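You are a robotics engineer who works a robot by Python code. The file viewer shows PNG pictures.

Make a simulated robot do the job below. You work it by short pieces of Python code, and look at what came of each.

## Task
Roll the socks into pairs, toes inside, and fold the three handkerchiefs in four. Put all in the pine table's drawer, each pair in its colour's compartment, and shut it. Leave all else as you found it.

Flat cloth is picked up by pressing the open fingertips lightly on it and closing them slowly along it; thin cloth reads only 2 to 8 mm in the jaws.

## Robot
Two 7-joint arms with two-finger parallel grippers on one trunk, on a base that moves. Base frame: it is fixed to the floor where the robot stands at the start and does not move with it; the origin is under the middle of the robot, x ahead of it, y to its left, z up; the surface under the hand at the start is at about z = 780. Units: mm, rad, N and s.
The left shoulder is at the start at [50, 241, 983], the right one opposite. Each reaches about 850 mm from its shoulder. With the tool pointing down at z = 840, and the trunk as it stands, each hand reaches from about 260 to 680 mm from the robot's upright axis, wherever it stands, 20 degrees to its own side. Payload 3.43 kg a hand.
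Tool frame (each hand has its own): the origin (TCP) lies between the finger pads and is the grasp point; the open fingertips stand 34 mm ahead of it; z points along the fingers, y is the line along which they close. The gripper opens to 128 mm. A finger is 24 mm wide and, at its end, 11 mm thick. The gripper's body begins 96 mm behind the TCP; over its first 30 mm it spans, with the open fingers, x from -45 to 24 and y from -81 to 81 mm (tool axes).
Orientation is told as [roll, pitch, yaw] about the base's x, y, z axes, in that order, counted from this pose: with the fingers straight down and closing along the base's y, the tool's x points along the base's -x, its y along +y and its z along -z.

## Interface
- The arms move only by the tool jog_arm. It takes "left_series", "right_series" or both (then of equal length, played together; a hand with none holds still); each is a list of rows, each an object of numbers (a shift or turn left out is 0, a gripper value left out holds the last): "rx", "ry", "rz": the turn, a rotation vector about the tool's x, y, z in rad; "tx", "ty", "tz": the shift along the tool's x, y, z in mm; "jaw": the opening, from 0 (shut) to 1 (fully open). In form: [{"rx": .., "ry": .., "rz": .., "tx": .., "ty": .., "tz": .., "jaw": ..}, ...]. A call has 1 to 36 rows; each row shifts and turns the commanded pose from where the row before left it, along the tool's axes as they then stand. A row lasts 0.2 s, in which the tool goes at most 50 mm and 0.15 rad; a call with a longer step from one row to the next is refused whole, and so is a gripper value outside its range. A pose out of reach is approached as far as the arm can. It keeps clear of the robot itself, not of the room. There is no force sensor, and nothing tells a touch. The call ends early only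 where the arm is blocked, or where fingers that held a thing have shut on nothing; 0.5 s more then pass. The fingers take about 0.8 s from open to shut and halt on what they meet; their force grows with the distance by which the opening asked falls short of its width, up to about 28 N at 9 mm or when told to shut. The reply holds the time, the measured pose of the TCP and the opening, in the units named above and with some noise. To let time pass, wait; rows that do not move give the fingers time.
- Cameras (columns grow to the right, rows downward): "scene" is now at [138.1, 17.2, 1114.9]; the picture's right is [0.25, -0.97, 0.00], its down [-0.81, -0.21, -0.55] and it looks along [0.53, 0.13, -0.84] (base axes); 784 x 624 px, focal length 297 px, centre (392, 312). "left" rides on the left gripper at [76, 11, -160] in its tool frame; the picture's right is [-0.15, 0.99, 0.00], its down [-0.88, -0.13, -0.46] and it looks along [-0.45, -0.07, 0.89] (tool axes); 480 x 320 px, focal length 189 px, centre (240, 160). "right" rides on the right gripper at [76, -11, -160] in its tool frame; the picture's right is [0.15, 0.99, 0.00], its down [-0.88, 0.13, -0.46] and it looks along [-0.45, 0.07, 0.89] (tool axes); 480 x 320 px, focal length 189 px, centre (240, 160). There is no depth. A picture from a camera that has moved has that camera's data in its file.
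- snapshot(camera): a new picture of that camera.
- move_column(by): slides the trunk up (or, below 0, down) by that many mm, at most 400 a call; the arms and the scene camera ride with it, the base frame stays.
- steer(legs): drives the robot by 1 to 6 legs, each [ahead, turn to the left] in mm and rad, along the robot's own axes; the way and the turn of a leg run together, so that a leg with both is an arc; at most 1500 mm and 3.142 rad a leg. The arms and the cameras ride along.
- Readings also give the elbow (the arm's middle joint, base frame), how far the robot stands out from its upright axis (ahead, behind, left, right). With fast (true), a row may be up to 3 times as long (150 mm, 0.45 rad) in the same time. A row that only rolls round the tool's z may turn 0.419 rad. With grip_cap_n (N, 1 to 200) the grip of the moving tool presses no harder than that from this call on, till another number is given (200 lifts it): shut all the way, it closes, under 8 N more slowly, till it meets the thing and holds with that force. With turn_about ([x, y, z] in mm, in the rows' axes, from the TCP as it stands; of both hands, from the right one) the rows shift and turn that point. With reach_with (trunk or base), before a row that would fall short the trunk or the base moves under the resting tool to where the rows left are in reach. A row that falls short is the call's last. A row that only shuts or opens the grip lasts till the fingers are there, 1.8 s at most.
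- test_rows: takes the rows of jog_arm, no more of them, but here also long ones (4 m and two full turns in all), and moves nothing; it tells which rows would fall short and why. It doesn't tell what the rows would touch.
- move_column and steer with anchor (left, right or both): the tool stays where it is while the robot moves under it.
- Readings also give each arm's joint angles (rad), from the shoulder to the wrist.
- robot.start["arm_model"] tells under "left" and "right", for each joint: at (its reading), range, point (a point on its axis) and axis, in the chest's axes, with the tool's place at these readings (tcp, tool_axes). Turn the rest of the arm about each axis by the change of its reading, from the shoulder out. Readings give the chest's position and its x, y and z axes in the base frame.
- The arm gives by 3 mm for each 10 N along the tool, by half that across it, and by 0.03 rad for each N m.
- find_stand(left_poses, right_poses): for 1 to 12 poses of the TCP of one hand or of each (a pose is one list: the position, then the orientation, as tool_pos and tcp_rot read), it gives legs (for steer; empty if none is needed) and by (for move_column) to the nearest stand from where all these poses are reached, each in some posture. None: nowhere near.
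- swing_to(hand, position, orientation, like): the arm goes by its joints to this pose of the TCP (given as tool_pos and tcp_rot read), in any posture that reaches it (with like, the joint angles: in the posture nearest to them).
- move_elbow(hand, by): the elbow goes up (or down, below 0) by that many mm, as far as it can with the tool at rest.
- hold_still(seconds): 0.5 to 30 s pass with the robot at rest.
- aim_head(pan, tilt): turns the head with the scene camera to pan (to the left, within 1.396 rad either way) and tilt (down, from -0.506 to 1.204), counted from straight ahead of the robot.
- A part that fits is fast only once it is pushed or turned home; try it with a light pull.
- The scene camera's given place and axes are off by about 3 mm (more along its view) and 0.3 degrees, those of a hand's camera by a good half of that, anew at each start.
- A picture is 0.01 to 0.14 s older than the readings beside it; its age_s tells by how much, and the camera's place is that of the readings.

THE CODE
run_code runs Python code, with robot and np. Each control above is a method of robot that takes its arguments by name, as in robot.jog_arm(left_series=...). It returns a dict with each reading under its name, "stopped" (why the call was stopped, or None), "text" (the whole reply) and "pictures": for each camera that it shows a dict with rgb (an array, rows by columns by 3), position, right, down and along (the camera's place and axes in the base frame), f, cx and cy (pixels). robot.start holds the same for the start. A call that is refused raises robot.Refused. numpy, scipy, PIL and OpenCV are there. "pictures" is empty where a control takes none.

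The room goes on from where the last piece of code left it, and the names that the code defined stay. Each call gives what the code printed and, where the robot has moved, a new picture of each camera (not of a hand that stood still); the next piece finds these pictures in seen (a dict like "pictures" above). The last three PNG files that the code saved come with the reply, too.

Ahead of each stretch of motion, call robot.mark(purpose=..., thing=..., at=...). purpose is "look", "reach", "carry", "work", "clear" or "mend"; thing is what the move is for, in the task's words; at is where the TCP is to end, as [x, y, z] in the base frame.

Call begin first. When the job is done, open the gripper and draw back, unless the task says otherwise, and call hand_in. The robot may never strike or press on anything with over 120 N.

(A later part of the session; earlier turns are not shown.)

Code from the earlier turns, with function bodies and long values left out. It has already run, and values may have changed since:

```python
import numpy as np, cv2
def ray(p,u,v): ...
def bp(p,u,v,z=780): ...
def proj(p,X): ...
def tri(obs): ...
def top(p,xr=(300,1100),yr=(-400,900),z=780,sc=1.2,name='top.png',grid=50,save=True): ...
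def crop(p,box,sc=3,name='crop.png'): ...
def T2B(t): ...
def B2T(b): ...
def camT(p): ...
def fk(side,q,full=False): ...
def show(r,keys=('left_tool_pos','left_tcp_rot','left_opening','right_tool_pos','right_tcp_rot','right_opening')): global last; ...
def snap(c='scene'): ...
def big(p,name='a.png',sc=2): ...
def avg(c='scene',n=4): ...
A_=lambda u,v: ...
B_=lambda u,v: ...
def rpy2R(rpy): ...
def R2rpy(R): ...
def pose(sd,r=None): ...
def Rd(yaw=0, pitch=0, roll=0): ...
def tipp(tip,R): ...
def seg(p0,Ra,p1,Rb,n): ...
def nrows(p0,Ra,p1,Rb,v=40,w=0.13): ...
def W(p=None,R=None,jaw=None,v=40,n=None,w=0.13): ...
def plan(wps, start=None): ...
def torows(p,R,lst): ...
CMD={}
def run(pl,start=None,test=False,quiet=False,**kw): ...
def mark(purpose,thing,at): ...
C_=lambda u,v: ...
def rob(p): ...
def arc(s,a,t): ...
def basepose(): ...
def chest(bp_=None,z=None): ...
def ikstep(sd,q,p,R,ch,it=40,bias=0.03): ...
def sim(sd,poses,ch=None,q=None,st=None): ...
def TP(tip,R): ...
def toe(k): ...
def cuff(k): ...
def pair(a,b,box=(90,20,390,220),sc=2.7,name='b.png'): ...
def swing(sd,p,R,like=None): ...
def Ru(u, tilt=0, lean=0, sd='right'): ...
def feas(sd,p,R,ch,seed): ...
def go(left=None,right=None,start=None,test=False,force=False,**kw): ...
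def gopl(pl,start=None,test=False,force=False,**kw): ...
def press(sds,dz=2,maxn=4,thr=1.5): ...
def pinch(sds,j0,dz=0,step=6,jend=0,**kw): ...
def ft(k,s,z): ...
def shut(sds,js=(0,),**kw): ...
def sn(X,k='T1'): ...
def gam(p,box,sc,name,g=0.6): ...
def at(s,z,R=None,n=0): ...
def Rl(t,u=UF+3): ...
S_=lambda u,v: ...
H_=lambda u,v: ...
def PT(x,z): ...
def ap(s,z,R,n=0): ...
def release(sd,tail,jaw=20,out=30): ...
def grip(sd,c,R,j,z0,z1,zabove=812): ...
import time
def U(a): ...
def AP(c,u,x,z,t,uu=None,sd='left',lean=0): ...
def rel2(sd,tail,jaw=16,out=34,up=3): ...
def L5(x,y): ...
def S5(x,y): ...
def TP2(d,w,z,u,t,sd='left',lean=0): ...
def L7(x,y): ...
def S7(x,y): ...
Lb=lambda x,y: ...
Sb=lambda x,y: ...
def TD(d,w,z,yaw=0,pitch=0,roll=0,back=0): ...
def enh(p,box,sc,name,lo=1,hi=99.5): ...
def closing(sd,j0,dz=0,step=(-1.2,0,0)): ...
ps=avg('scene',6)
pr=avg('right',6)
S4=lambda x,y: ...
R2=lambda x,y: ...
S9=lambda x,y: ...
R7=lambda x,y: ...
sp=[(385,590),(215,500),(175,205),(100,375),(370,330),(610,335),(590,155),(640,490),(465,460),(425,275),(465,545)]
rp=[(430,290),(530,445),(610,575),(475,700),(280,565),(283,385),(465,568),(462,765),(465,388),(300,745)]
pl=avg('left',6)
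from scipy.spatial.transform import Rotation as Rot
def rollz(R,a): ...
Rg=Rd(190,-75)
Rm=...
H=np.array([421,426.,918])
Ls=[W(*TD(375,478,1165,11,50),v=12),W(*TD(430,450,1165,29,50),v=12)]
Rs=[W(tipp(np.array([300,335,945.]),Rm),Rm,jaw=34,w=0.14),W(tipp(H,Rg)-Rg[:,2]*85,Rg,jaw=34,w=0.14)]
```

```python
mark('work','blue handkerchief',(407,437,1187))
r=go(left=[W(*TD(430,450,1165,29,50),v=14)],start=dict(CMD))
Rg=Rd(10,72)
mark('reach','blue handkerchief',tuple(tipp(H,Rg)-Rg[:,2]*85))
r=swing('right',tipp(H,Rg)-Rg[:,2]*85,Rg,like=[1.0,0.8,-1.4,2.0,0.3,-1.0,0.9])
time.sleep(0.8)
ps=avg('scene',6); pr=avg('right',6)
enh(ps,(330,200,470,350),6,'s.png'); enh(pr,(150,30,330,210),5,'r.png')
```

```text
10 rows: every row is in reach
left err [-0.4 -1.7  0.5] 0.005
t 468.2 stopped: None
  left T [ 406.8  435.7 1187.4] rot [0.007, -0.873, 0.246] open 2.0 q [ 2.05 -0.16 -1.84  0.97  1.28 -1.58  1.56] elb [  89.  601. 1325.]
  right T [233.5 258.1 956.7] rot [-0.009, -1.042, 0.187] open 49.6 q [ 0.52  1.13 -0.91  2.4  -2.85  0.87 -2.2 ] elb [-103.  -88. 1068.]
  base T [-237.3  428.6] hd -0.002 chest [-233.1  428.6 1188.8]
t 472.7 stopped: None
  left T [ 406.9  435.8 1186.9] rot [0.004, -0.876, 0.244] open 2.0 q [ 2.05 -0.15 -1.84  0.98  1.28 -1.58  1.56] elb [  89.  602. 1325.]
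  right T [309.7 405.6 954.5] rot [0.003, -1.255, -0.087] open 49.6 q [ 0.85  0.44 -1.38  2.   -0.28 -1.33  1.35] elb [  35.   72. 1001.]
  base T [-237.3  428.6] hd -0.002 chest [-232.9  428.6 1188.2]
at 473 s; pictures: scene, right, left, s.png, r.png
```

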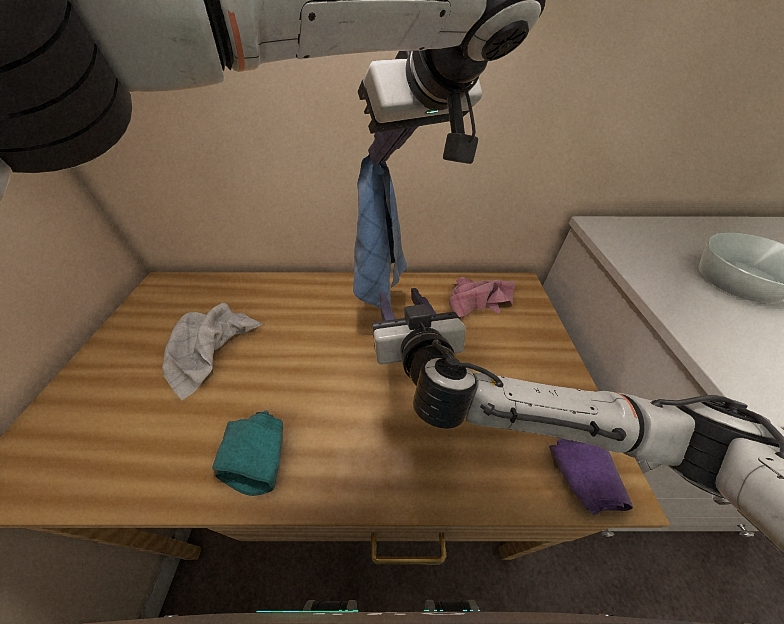

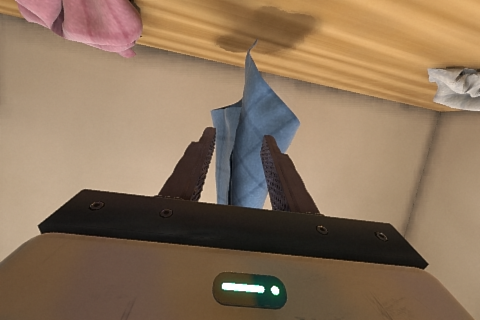

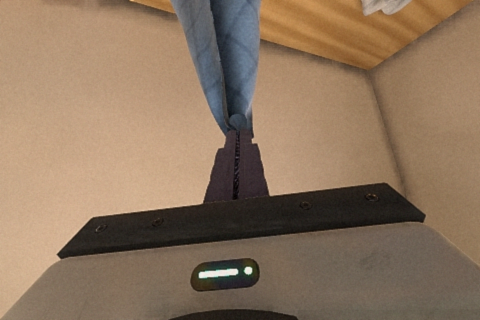

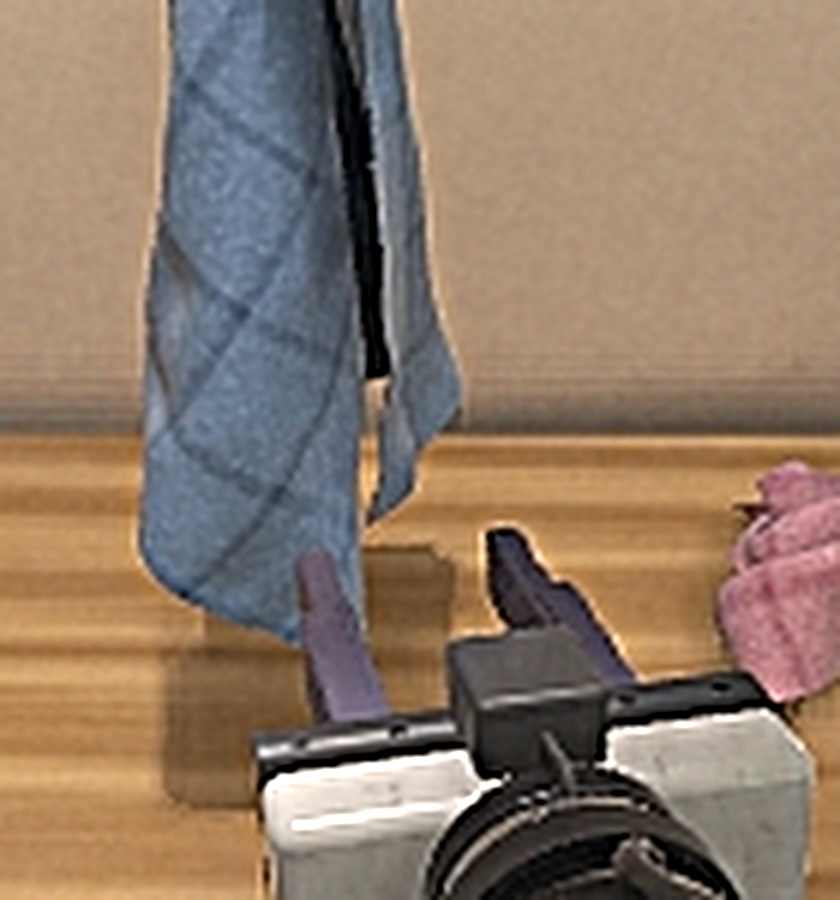

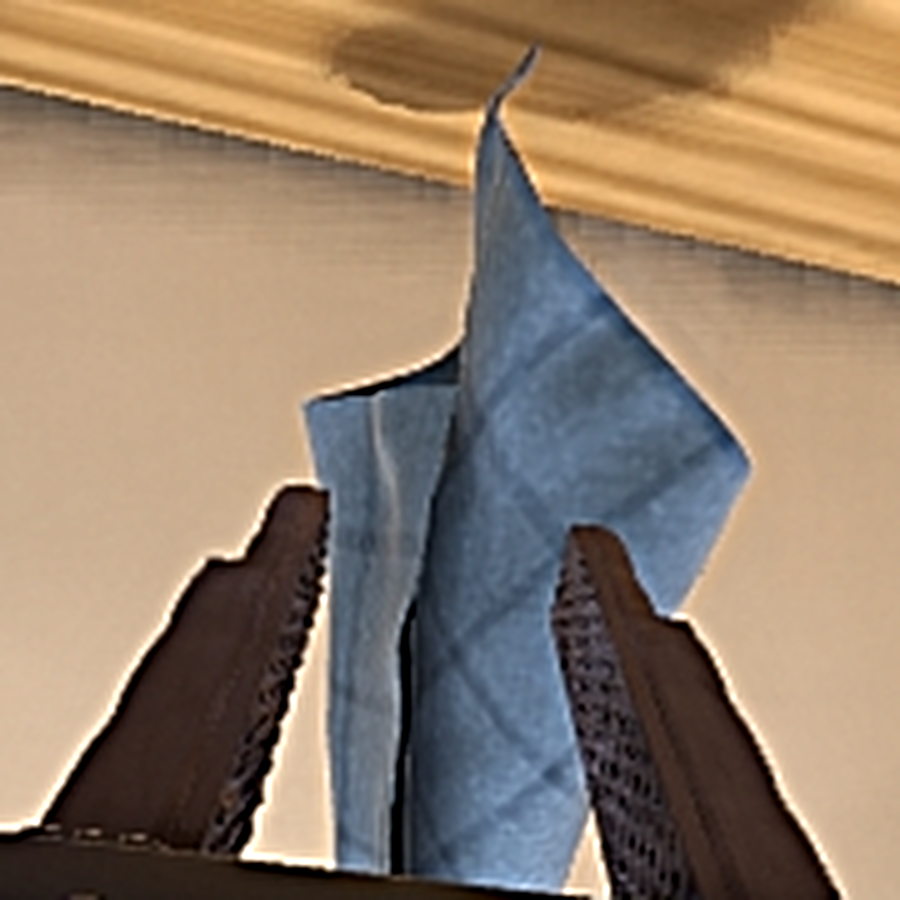

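```python
S6=lambda x,y:(ps,330+x/6,200+y/6); R5=lambda x,y:(pr,150+x/5,30+y/5)
for n,a,b in [('B',S6(368,526),R5(458,385)),('F',S6(462,400),R5(305,403)),('mid',S6(415,485),R5(378,398)),('hem57',S6(386,410),R5(428,545)),('m1',S6(280,490),R5(478,420)),('m2',S6(245,315),R5(455,650)),('m3',S6(175,435),R5(570,530)),('L',S6(145,565),R5(750,465))]:
    print(n,tri([a,b]))
print(pose('right'))
```

```text
B (array([418.67711773, 425.95643079, 898.12716777]), [array([ 0.6, -0.2]), array([ 0.9, -0.2])])
F (array([486.39027746, 387.46312264, 904.83289687]), [array([ 1. , -0.2]), array([ 1.4, -0.1])])
mid (array([436.1202492 , 406.73810929, 903.61531356]), [array([ 1.2, -0.4]), array([ 1.8, -0.2])])
hem57 (array([423.93818425, 421.93913719, 946.74428017]), [array([-0.5,  0.2]), array([-0.8,  0.1])])
m1 (array([439.60257988, 449.16748102, 902.67214516]), [array([ 5. , -1.8]), array([ 7.4, -0.7])])
m2 (array([443.65221917, 456.0216579 , 978.85096164]), [array([ 6.7, -2. ]), array([ 8.5, -0.5])])
m3 (array([436.75821383, 485.8698802 , 932.8821439 ]), [array([ 5.4, -2.4]), array([ 7.7, -1. ])])
L (array([384.75511735, 505.17803707, 910.18893238]), [array([ 0.5, -0.4]), array([ 1. , -0.3])])
(array([309.67666752, 405.58175698, 954.5       ]), array([[-3.06129430e-01, -1.71374098e-01,  9.36437766e-01],
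       [-5.23515200e-02,  9.85205588e-01,  1.63184766e-01],
       [-9.50549362e-01,  9.31719155e-04, -3.10572120e-01]]))
at 473 s; pictures: none, as the robot has not moved
```

```python
mark('reach','blue handkerchief',(408,423,920))
r=go(right=[W(*TD(440,423,910,0,73,back=35),jaw=28,v=22),W(*TD(440,423,910,0,73),v=10)],start=dict(CMD))
ps=avg('scene',4); pr=avg('right',4)
enh(ps,(340,220,450,340),7,'s.png'); enh(pr,(170,50,310,200),6,'r.png')
```

```text
8 rows: every row is in reach
right err [ 0.1 -0.2  0.5] 0.003
t 474.9 stopped: None
  left T [ 406.8  436.1 1187.3] rot [0.004, -0.876, 0.246] open 2.0 q [ 2.05 -0.15 -1.84  0.98  1.28 -1.58  1.56] elb [  89.  602. 1325.]
  right T [407.6 422.8 920.4] rot [-0.007, -1.272, -0.25] open 27.7 q [ 0.89  0.18 -1.34  1.48 -0.35 -1.22  1.44] elb [ 59. 149. 999.]
  base T [-237.3  428.6] hd -0.002 chest [-233.   428.6 1188.6]
at 475 s; pictures: scene, right, s.png, r.png
```

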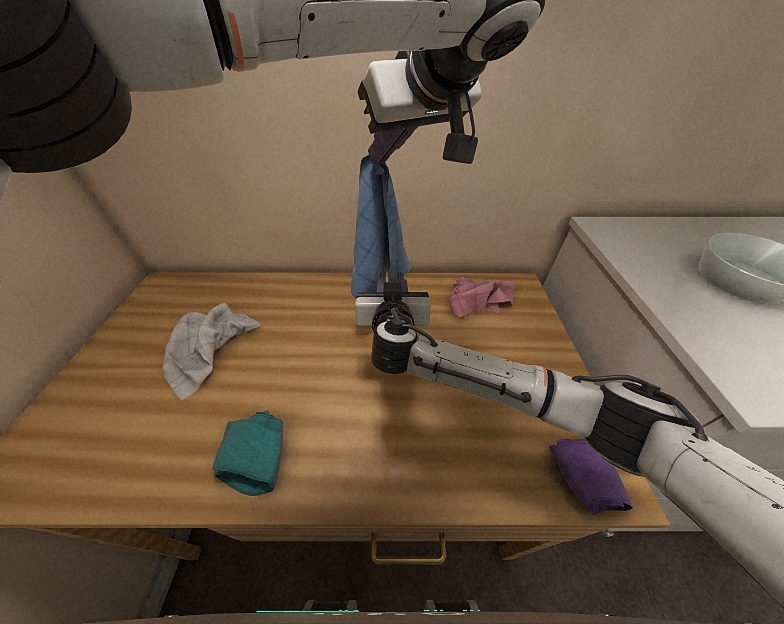

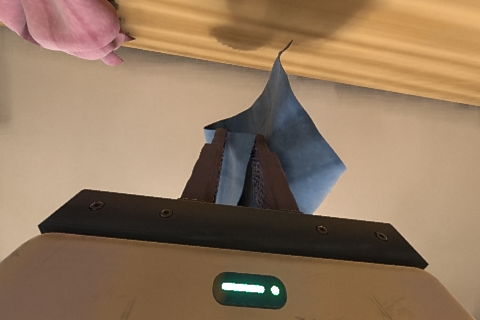

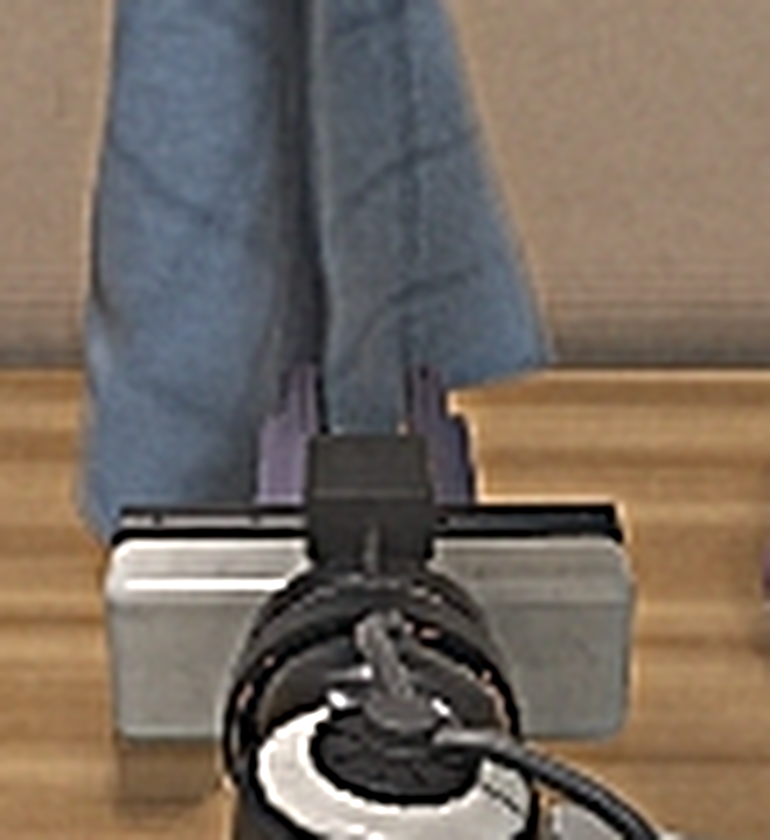

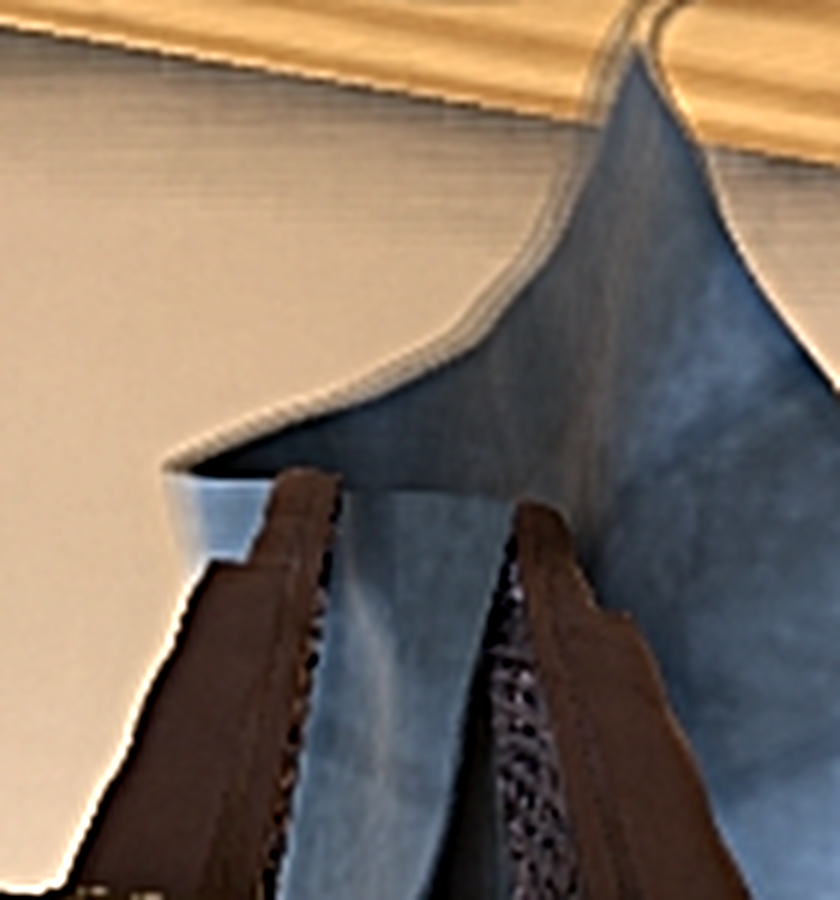

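```python
mark('reach','blue handkerchief',(415,437,920))
r=go(right=[W(*TD(441,426,909,-6,73),jaw=36,n=2),W(*TD(445,425,909,-26,73),jaw=36,w=0.1)],start=dict(CMD))
time.sleep(0.6)
ps=avg('scene',4); pr=avg('right',4)
enh(ps,(340,220,450,340),7,'s.png'); enh(pr,(170,50,310,200),6,'r.png')
```

```text
6 rows: every row is in reach
right err [ 0.4 -0.8  0.1] 0.002
t 477.3 stopped: None
  left T [ 406.8  436.  1187.2] rot [0.004, -0.876, 0.244] open 2.0 q [ 2.05 -0.15 -1.84  0.98  1.28 -1.58  1.57] elb [  90.  603. 1325.]
  right T [416.2 438.5 919. ] rot [-0.005, -1.274, -0.705] open 35.7 q [ 0.94 -0.25 -1.28  0.9  -0.45 -1.52  1.62] elb [  59.  281. 1021.]
  base T [-237.3  428.6] hd -0.002 chest [-233.   428.6 1189.3]
at 478 s; pictures: scene, right, s.png, r.png
```

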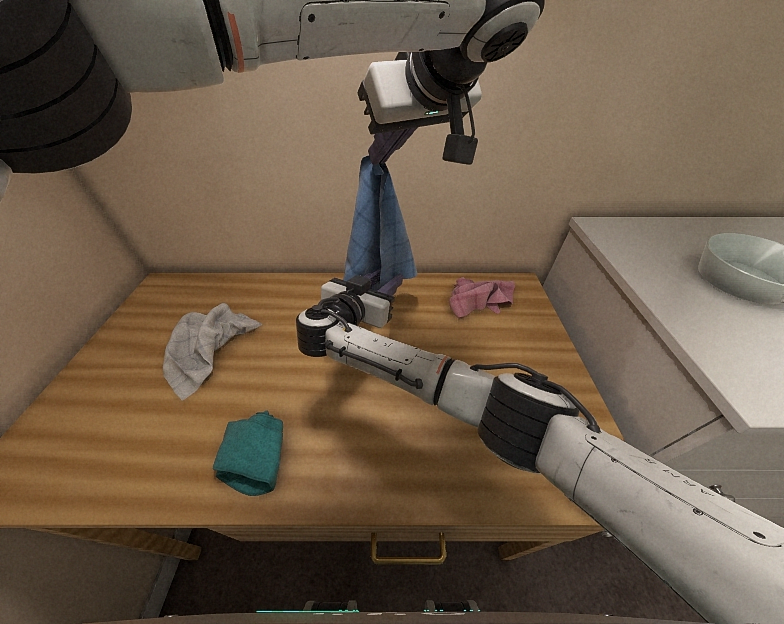

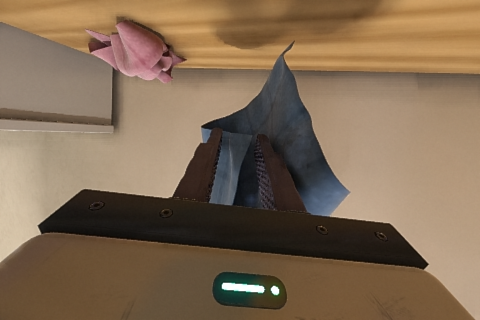

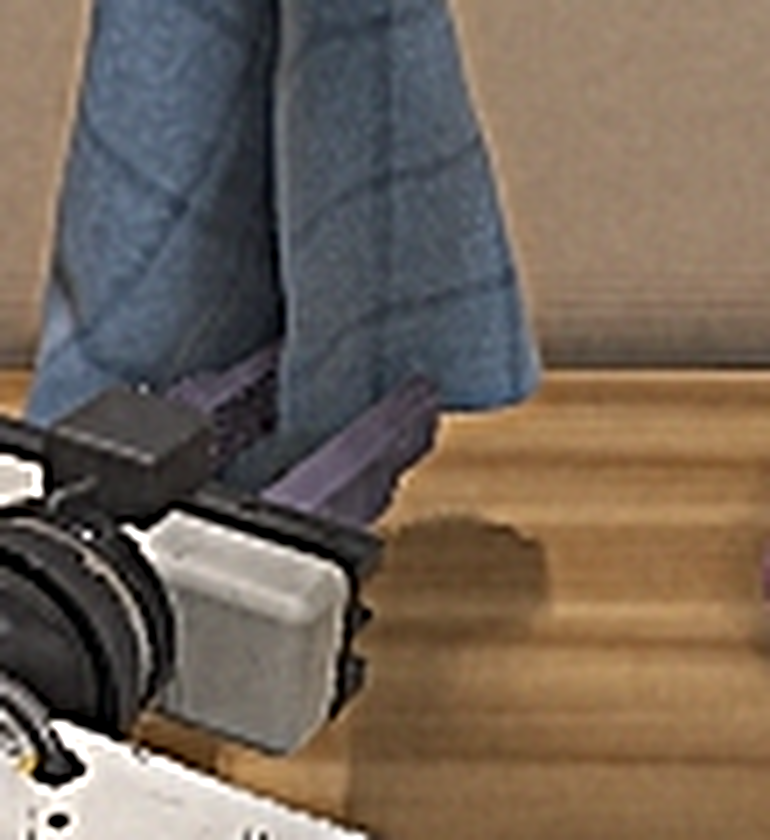

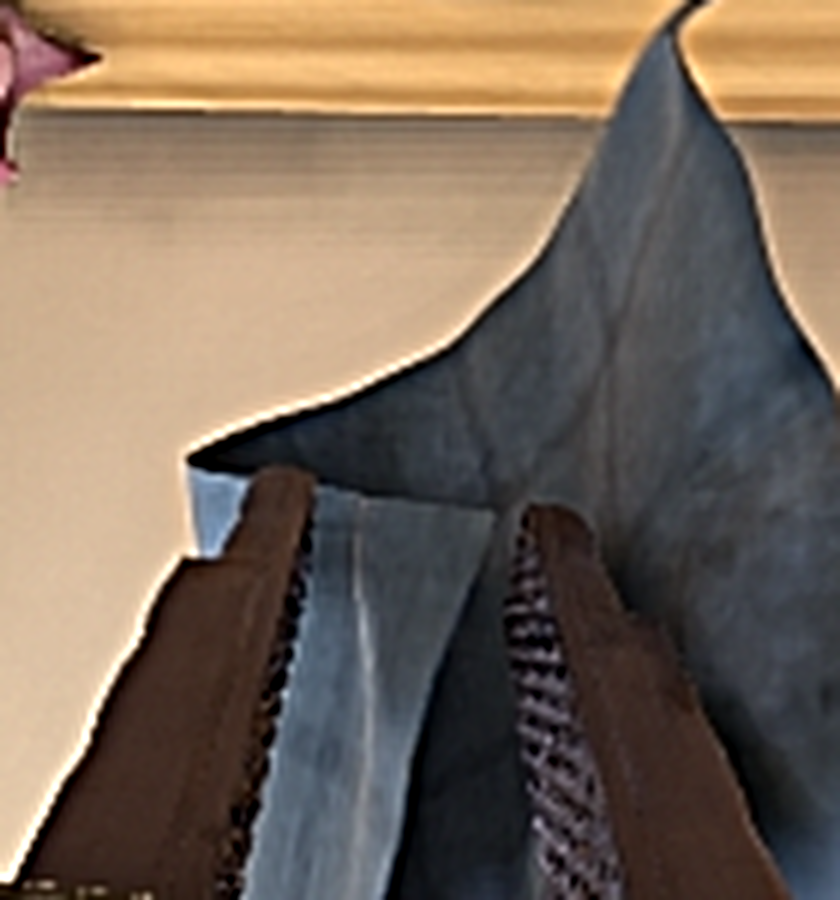

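```python
print(tri([(ps,340+282/7,220+400/7),(pr,170+465/6,50+580/6)]))
mark('reach','blue handkerchief',(415,430,918))
r=go(right=[W(*TD(446,423,908.5,-26,73),jaw=20,n=1),W(*TD(446,420,908,-26,73),jaw=4,n=1),W(*TD(446,418,908,-26,73),jaw=0,n=1),W(*TD(445,416,908,-26,73),jaw=0,n=1),W(*TD(444,415,908,-26,73),jaw=0,n=1)],start=dict(CMD))
ps=avg('scene',4); pr=avg('right',4)
enh(ps,(340,220,450,340),7,'s.png'); enh(pr,(170,50,310,200),6,'r.png')
```

```text
(array([431.20255267, 445.86918769, 914.48047363]), [array([2.7, 1.5]), array([5.7, 3.6])])
5 rows: every row is in reach
right err [ 0.3 -0.6 -0. ] 0.006
t 479.9 stopped: None
  left T [ 406.9  436.1 1187.2] rot [0.004, -0.876, 0.246] open 2.0 q [ 2.05 -0.15 -1.84  0.98  1.28 -1.58  1.57] elb [  90.  603. 1325.]
  right T [415.1 428.7 917.9] rot [-0.002, -1.276, -0.703] open 1.9 q [ 0.95 -0.2  -1.31  0.96 -0.42 -1.53  1.62] elb [  63.  268. 1018.]
  base T [-237.3  428.6] hd -0.002 chest [-233.   428.6 1189.2]
at 481 s; pictures: scene, right, s.png, r.png
```

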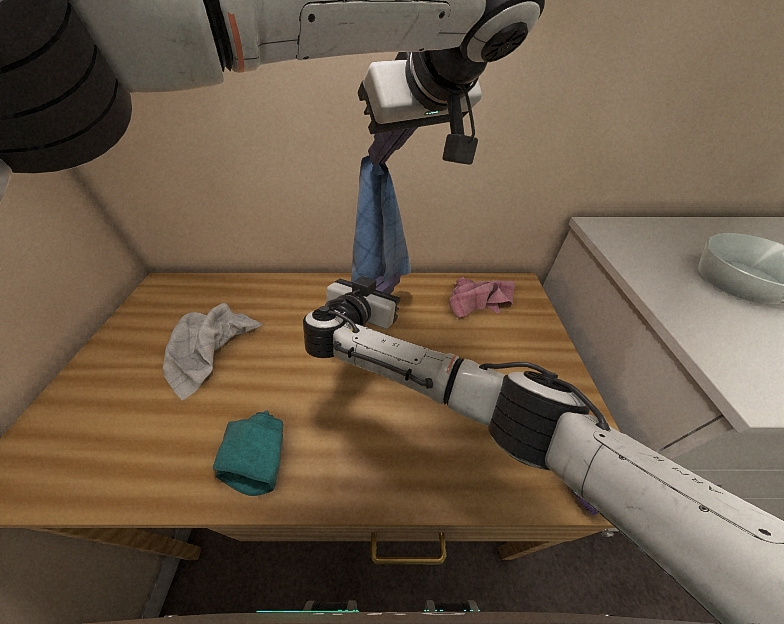

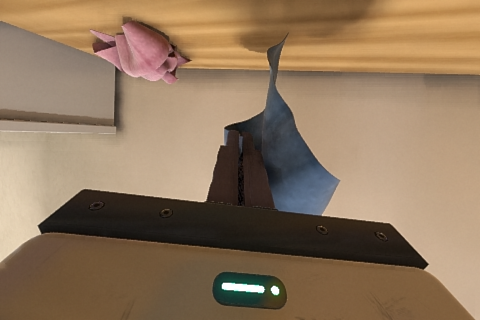

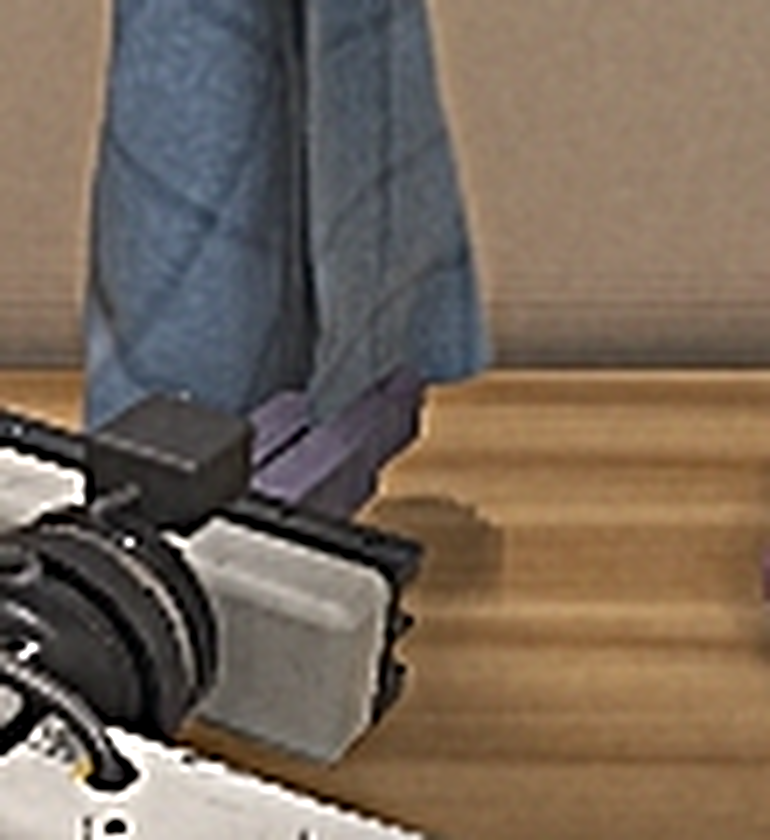

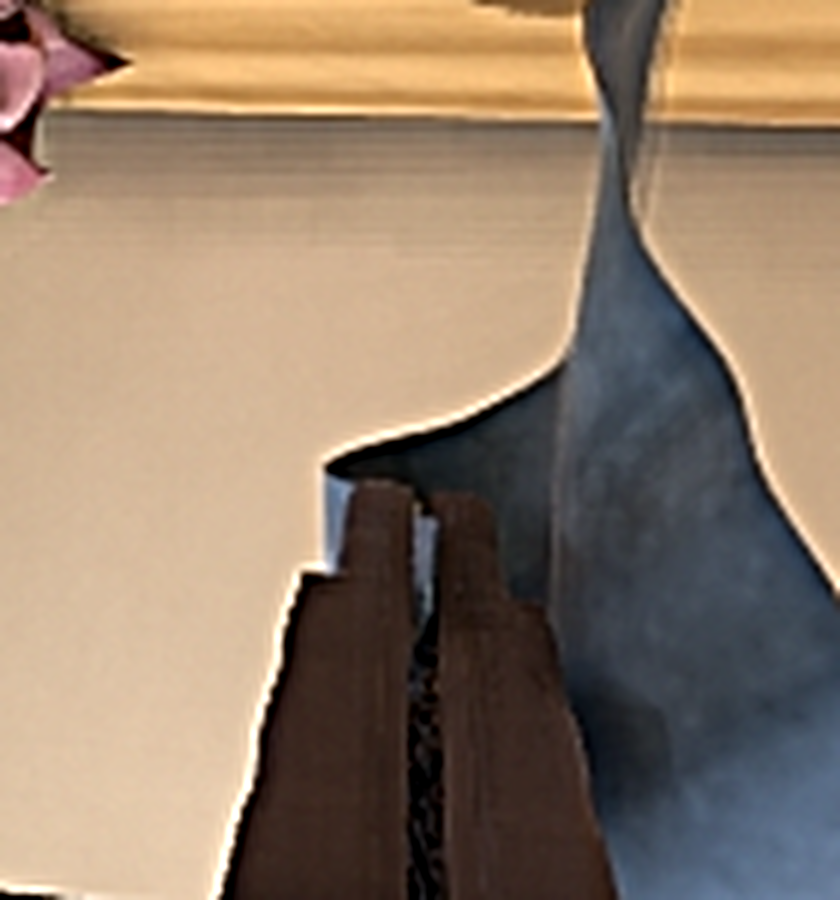

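```python
from scipy.spatial.transform import Slerp
def sl(Ra,Rb,t): return Slerp([0,1],Rot.from_matrix([Ra,Rb]))(t).as_matrix()
def TR(d,w,z,R): return tipp(np.array([d,w,z],float),R),R
Ra=CMD['right'][1]; Rb=Ru(0,25,0,'left'); Rmid=Rd(35,55)
Ls=[W(*TD(370,500,1150,12,42),v=25),W(*TD(270,588,1085,-8,25),v=25)]
Rs=[W(*TR(365,350,965,Rmid),v=25),W(*TR(270,346,1085,Rb),v=25)]
mark('work','blue handkerchief',(256,467,1115))
r=go(left=Ls,right=Rs,start=dict(CMD))
time.sleep(0.5)
ps=avg('scene',4); crop(ps,(230,180,530,430),3.5,'s.png')
```

```text
19 rows: every row is in reach
left err [ 0.2 -0.7  1.2] 0.004
right err [ 0.2 -0.1  0.8] 0.005
t 485.0 stopped: None
  left T [ 255.9  589.3 1117. ] rot [0.002, -0.436, -0.4] open 2.0 q [ 2.07  0.78 -1.69  1.96  1.61 -1.43  1.05] elb [  26.  872. 1299.]
  right T [ 255.9  345.9 1116.6] rot [-0.433, 0.004, 1.313] open 1.9 q [ 1.79  0.47 -1.37  1.84  1.42 -1.72 -0.24] elb [  93.   63. 1256.]
  base T [-237.3  428.6] hd -0.002 chest [-233.1  428.5 1189.3]
at 486 s; pictures: scene, right, left, s.png
```

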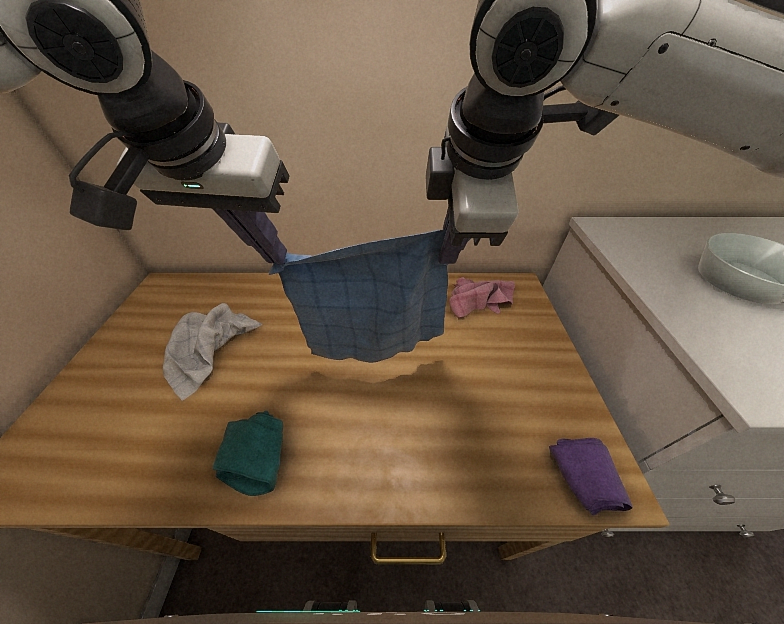

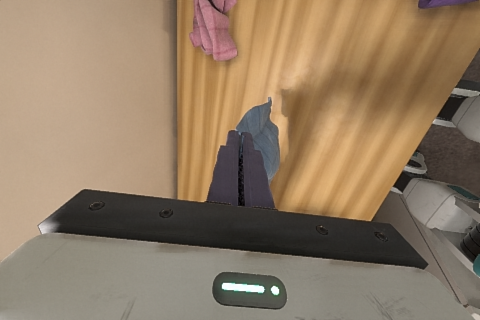

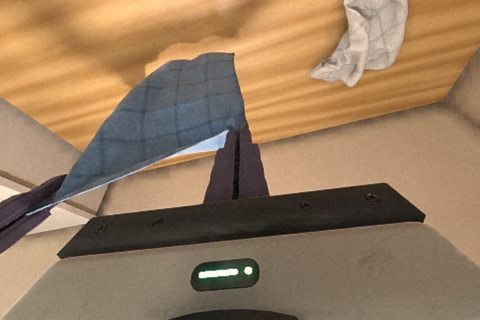

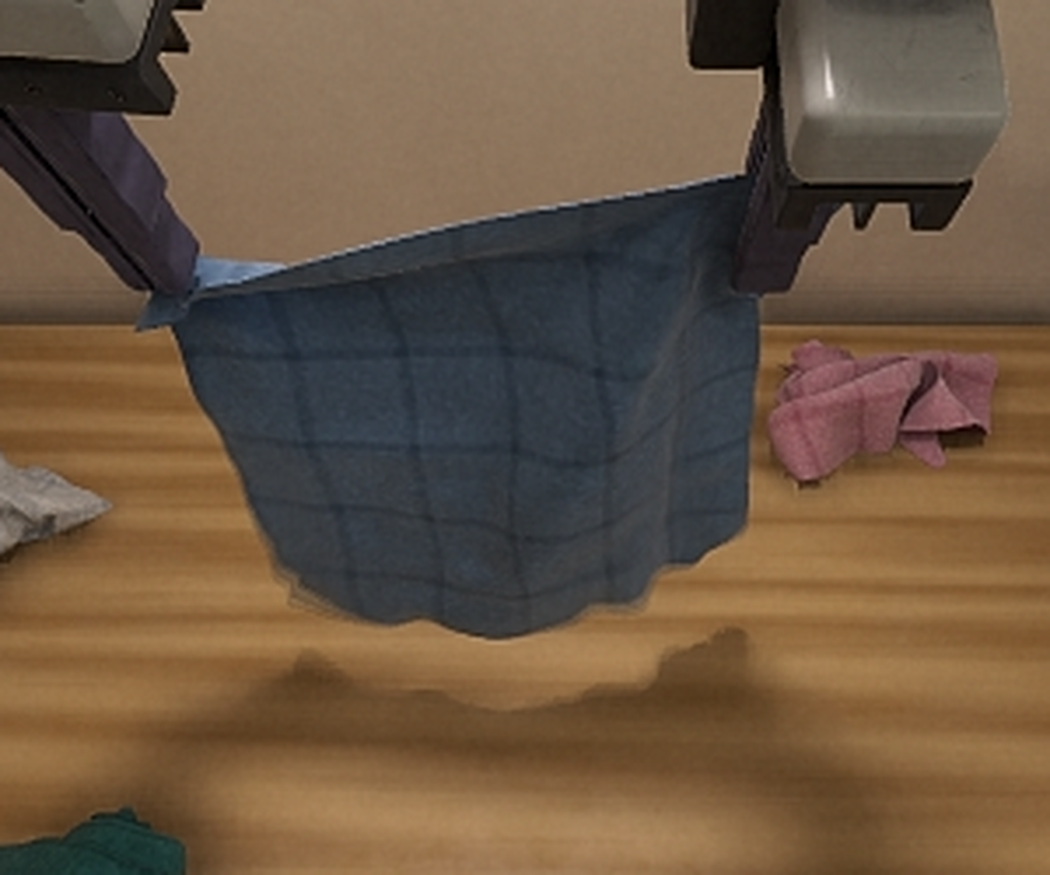

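```python
ps=avg('scene',4); pl=avg('left',4); pr=avg('right',4)
enh(pl,(0,40,260,240),4,'l.png'); enh(ps,(255,215,475,375),5,'s.png')
S35=lambda x,y:(ps,230+x/3.5,180+y/3.5)
print('hem right',tri([S35(745,178),(pl,28,213)]))
print('D',tri([S35(292,600),(pl,234,54)]))
print('C',tri([S35(748,535),(pr,271,97)]))
print('A',tri([S35(138,328),(pl,240,113)]))
```

```text
hem right (array([ 247.12067522,  363.20756935, 1139.53119575]), [array([-0.2,  1.5]), array([-0. ,  1.7])])
D (array([283.14512081, 588.70289487, 842.5799786 ]), [array([-0.6,  0.8]), array([-0.4,  1.1])])
C (array([300.62386696, 321.57655599, 880.54103324]), [array([0.6, 0.4]), array([-0.5,  0.5])])
A (array([ 242.11875463,  596.97246547, 1077.31183851]), [array([-0.4,  0.9]), array([-0.3,  1.4])])
at 488 s; pictures: l.png, s.png
```

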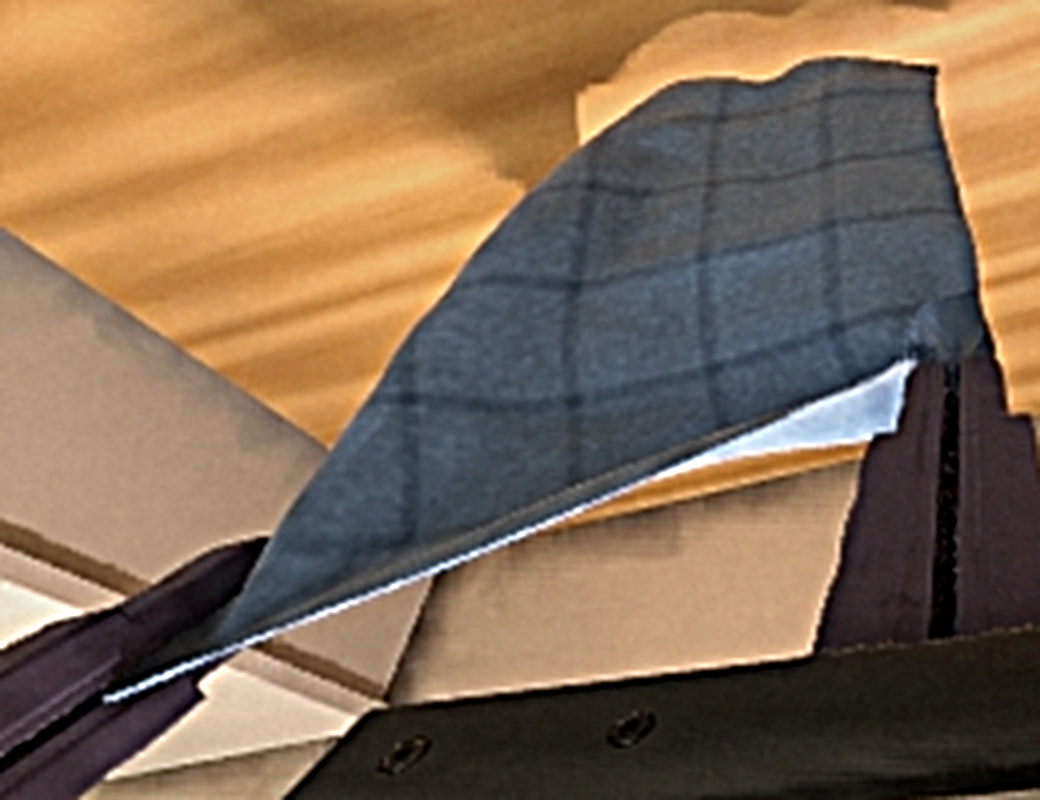

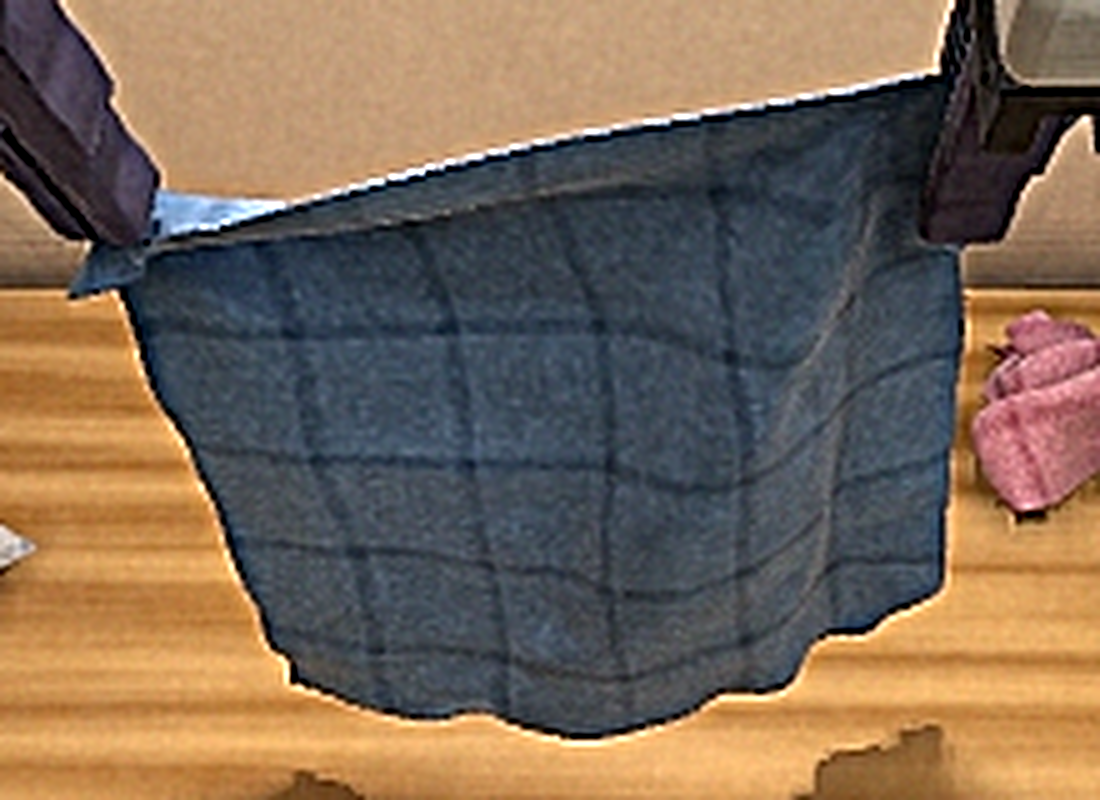

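```python
print(Ru(0,25,10,'left')[:,2])
sg=-np.sign(Ru(0,25,10,'left')[1,2])   # lean sign that points the fingers to -w
RR=lambda t,out=0: Ru(0,t,sg*out,'left')
Ls=[W(*TD(90,591,1060,-10,10),v=25),W(*TD(58,591,1040,-10,6),v=10),W(*TD(88,591,1010,-10,6),v=16),W(*TD(255,592,835,-8,10),v=26),W(*TD(315,592,798,-6,12),v=18)]
Rs=[W(*TR(90,344,1022,RR(6)),v=25),W(*TR(58,344,1002,RR(2)),v=10),W(*TR(84,344,974,RR(2)),v=16),W(*TR(225,342,815,RR(4,8)),v=26),W(*TR(282,342,794,RR(5,8)),v=18)]
go(left=Ls,right=Rs,start=dict(CMD),test=True)
```

```text
[ 0.42261826  0.1573787  -0.89253894]
29 rows: every row is in reach
at 488 s; pictures: scene
```

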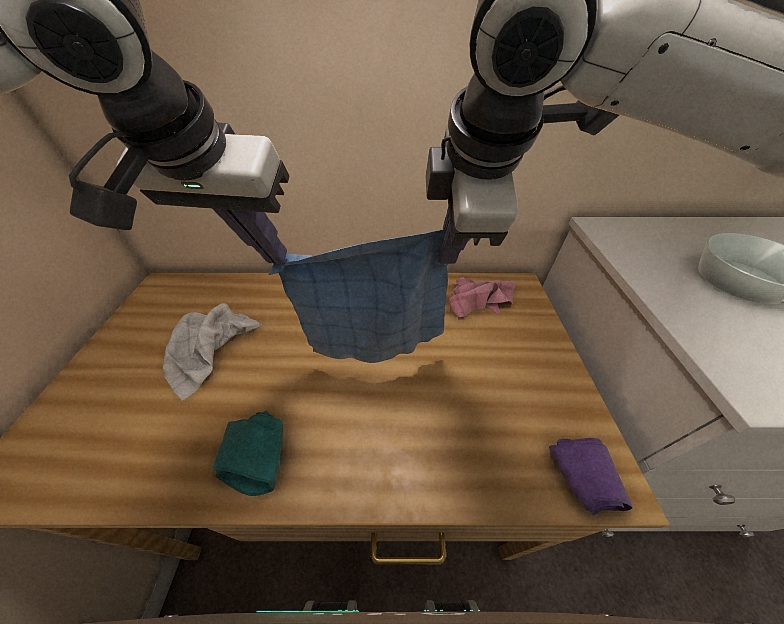

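```python
mark('work','blue handkerchief',(295,467,830))
r=go(left=Ls,right=Rs,start=dict(CMD))
ps=avg('scene',4); pl=avg('left',4); pr=avg('right',4)
top(ps,(0,360),(270,680),783,2.8,'t.png',20); big(pl,'l.png',2); big(pr,'r.png',2)
```

```text
29 rows: every row is in reach
left err [ 0.4 -1.   1.2] 0.005
right err [ 0.8 -0.1  0.5] 0.006
t 493.8 stopped: None
  left T [308.3 591.7 832.5] rot [0.0, -0.208, -0.366] open 2.0 q [ 1.55  0.56 -1.94  1.54  1.38 -1.06  0.96] elb [  90.  819. 1175.]
  right T [279.9 346.6 828. ] rot [-0.087, 0.134, 1.313] open 1.9 q [ 1.38  0.26 -1.7   1.36  1.29 -1.44 -0.43] elb [ 114.  124. 1128.]
  base T [-237.3  428.6] hd -0.002 chest [-233.   428.4 1188.4]
at 494 s; pictures: scene, right, left, t.png, l.png, r.png
```

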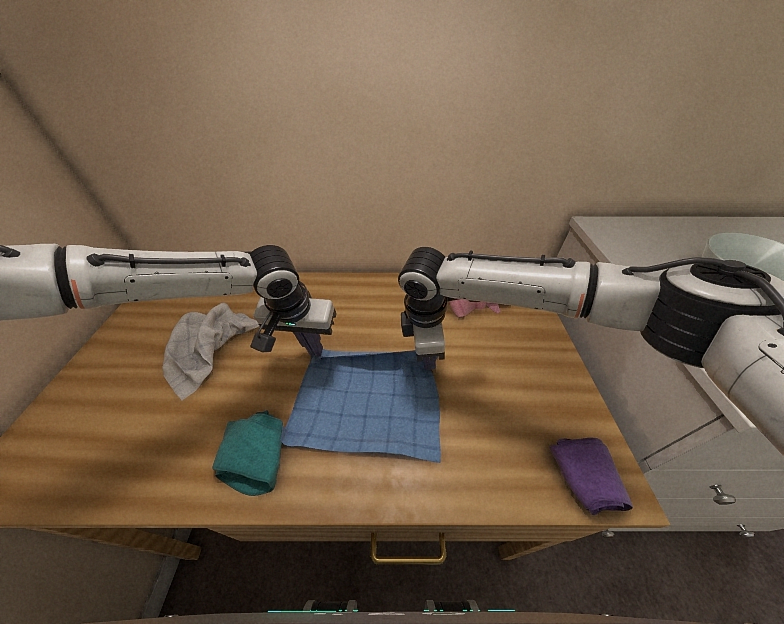

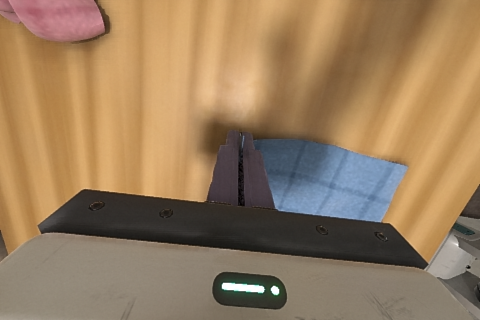

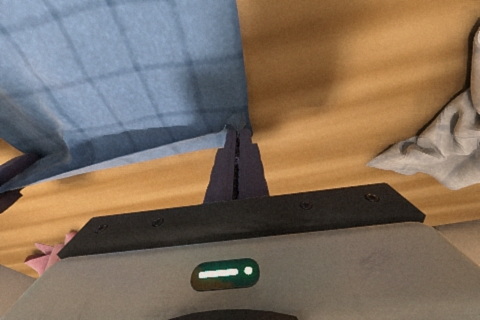

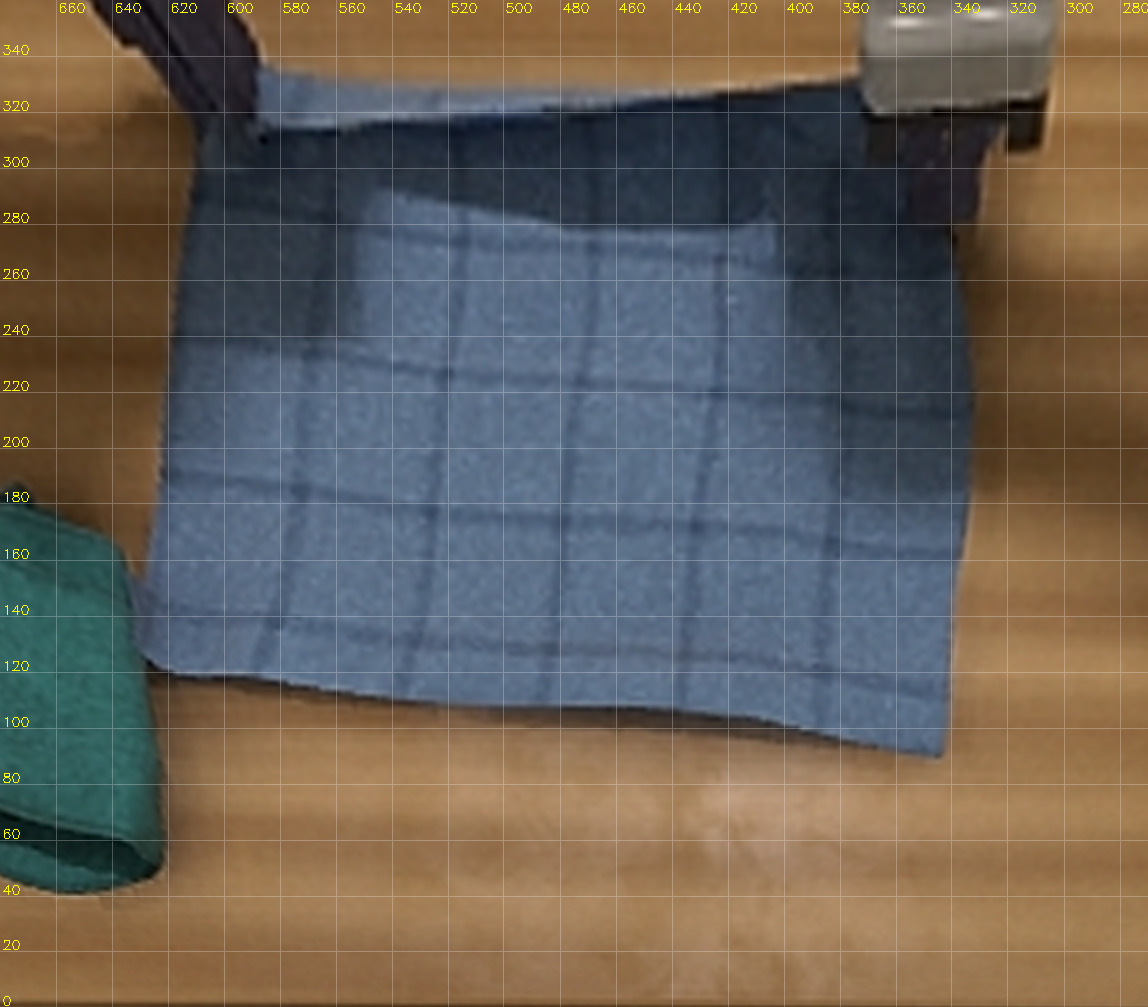

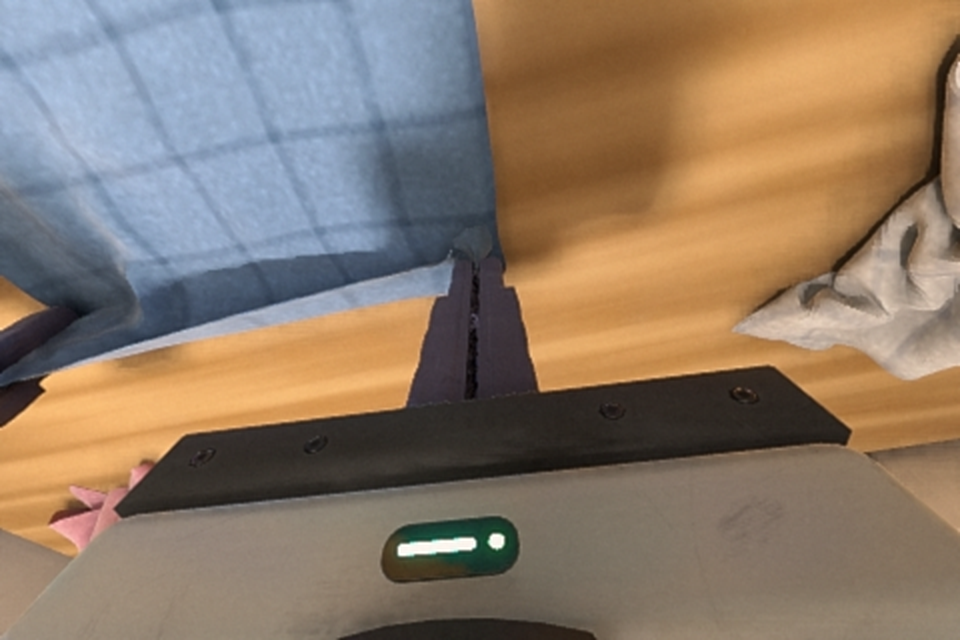

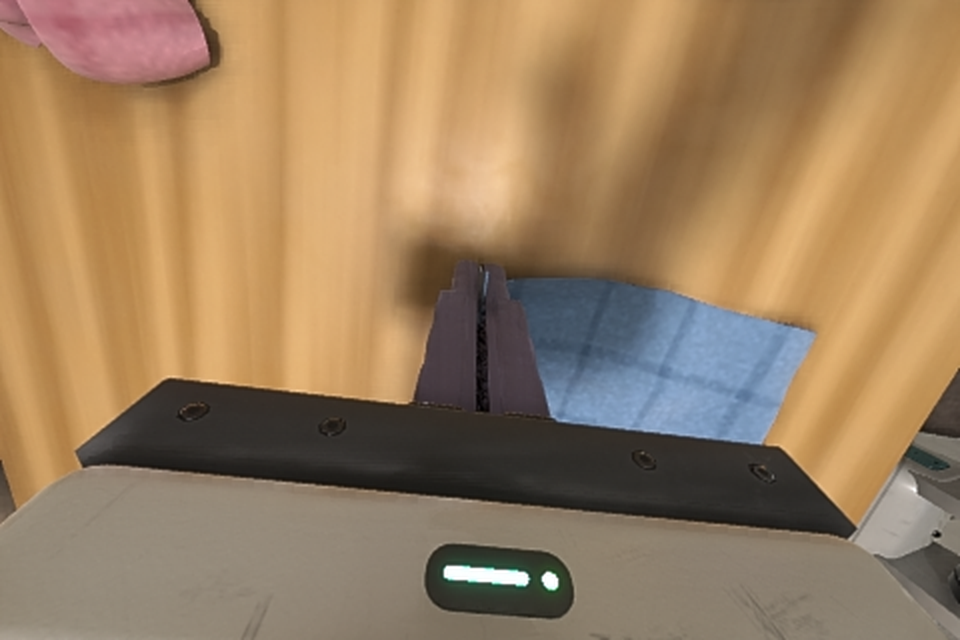

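```python
Cc=np.array([90,343.]); Dc=np.array([122,632.]); e1=U(-6.3); e2=U(83.7)
def LP(s,h,pit,t=32): q=Dc+s*e1-t*e2; return TD(q[0],q[1],781+h,-6,pit)
def RP(s,h,pit,out=10,t=11): q=Cc+s*e1+t*e2; return TR(q[0],q[1],781+h,Ru(-6,pit,sg*out,'left'))
Ls=[W(*LP(178,55,14),v=18),W(*LP(132,92,20),v=18),W(*LP(80,64,26),v=18),W(*LP(42,32,28),v=15)]
Rs=[W(*RP(173,38,10),v=18),W(*RP(132,64,20),v=18),W(*RP(98,46,28),v=18),W(*RP(72,26,32),v=15)]
mark('work','blue handkerchief',(145,470,840))
r=go(left=Ls,right=Rs,start=dict(CMD))
ps=avg('scene',4); pl=avg('left',4); pr=avg('right',4)
crop(ps,(250,330,490,490),4.5,'s.png'); big(pl,'l.png',2); big(pr,'r.png',2)
```

```text
15 rows: every row is in reach
left err [ 0.  -0.   1.2] 0.007
right err [0.1 0.  0.7] 0.004
t 497.3 stopped: None
  left T [144.4 597.2 844.2] rot [0.007, -0.485, -0.365] open 2.0 q [ 1.52  0.83 -2.11  2.39  0.59 -1.25  1.72] elb [  40.  886. 1167.]
  right T [145.5 352.9 836.1] rot [-0.555, 0.176, 1.208] open 1.9 q [ 1.36  0.26 -1.95  2.11  0.75 -1.72  0.45] elb [ 112.  126. 1117.]
  base T [-237.3  428.6] hd -0.002 chest [-233.   428.5 1187.1]
at 497 s; pictures: scene, right, left, s.png, l.png, r.png
```

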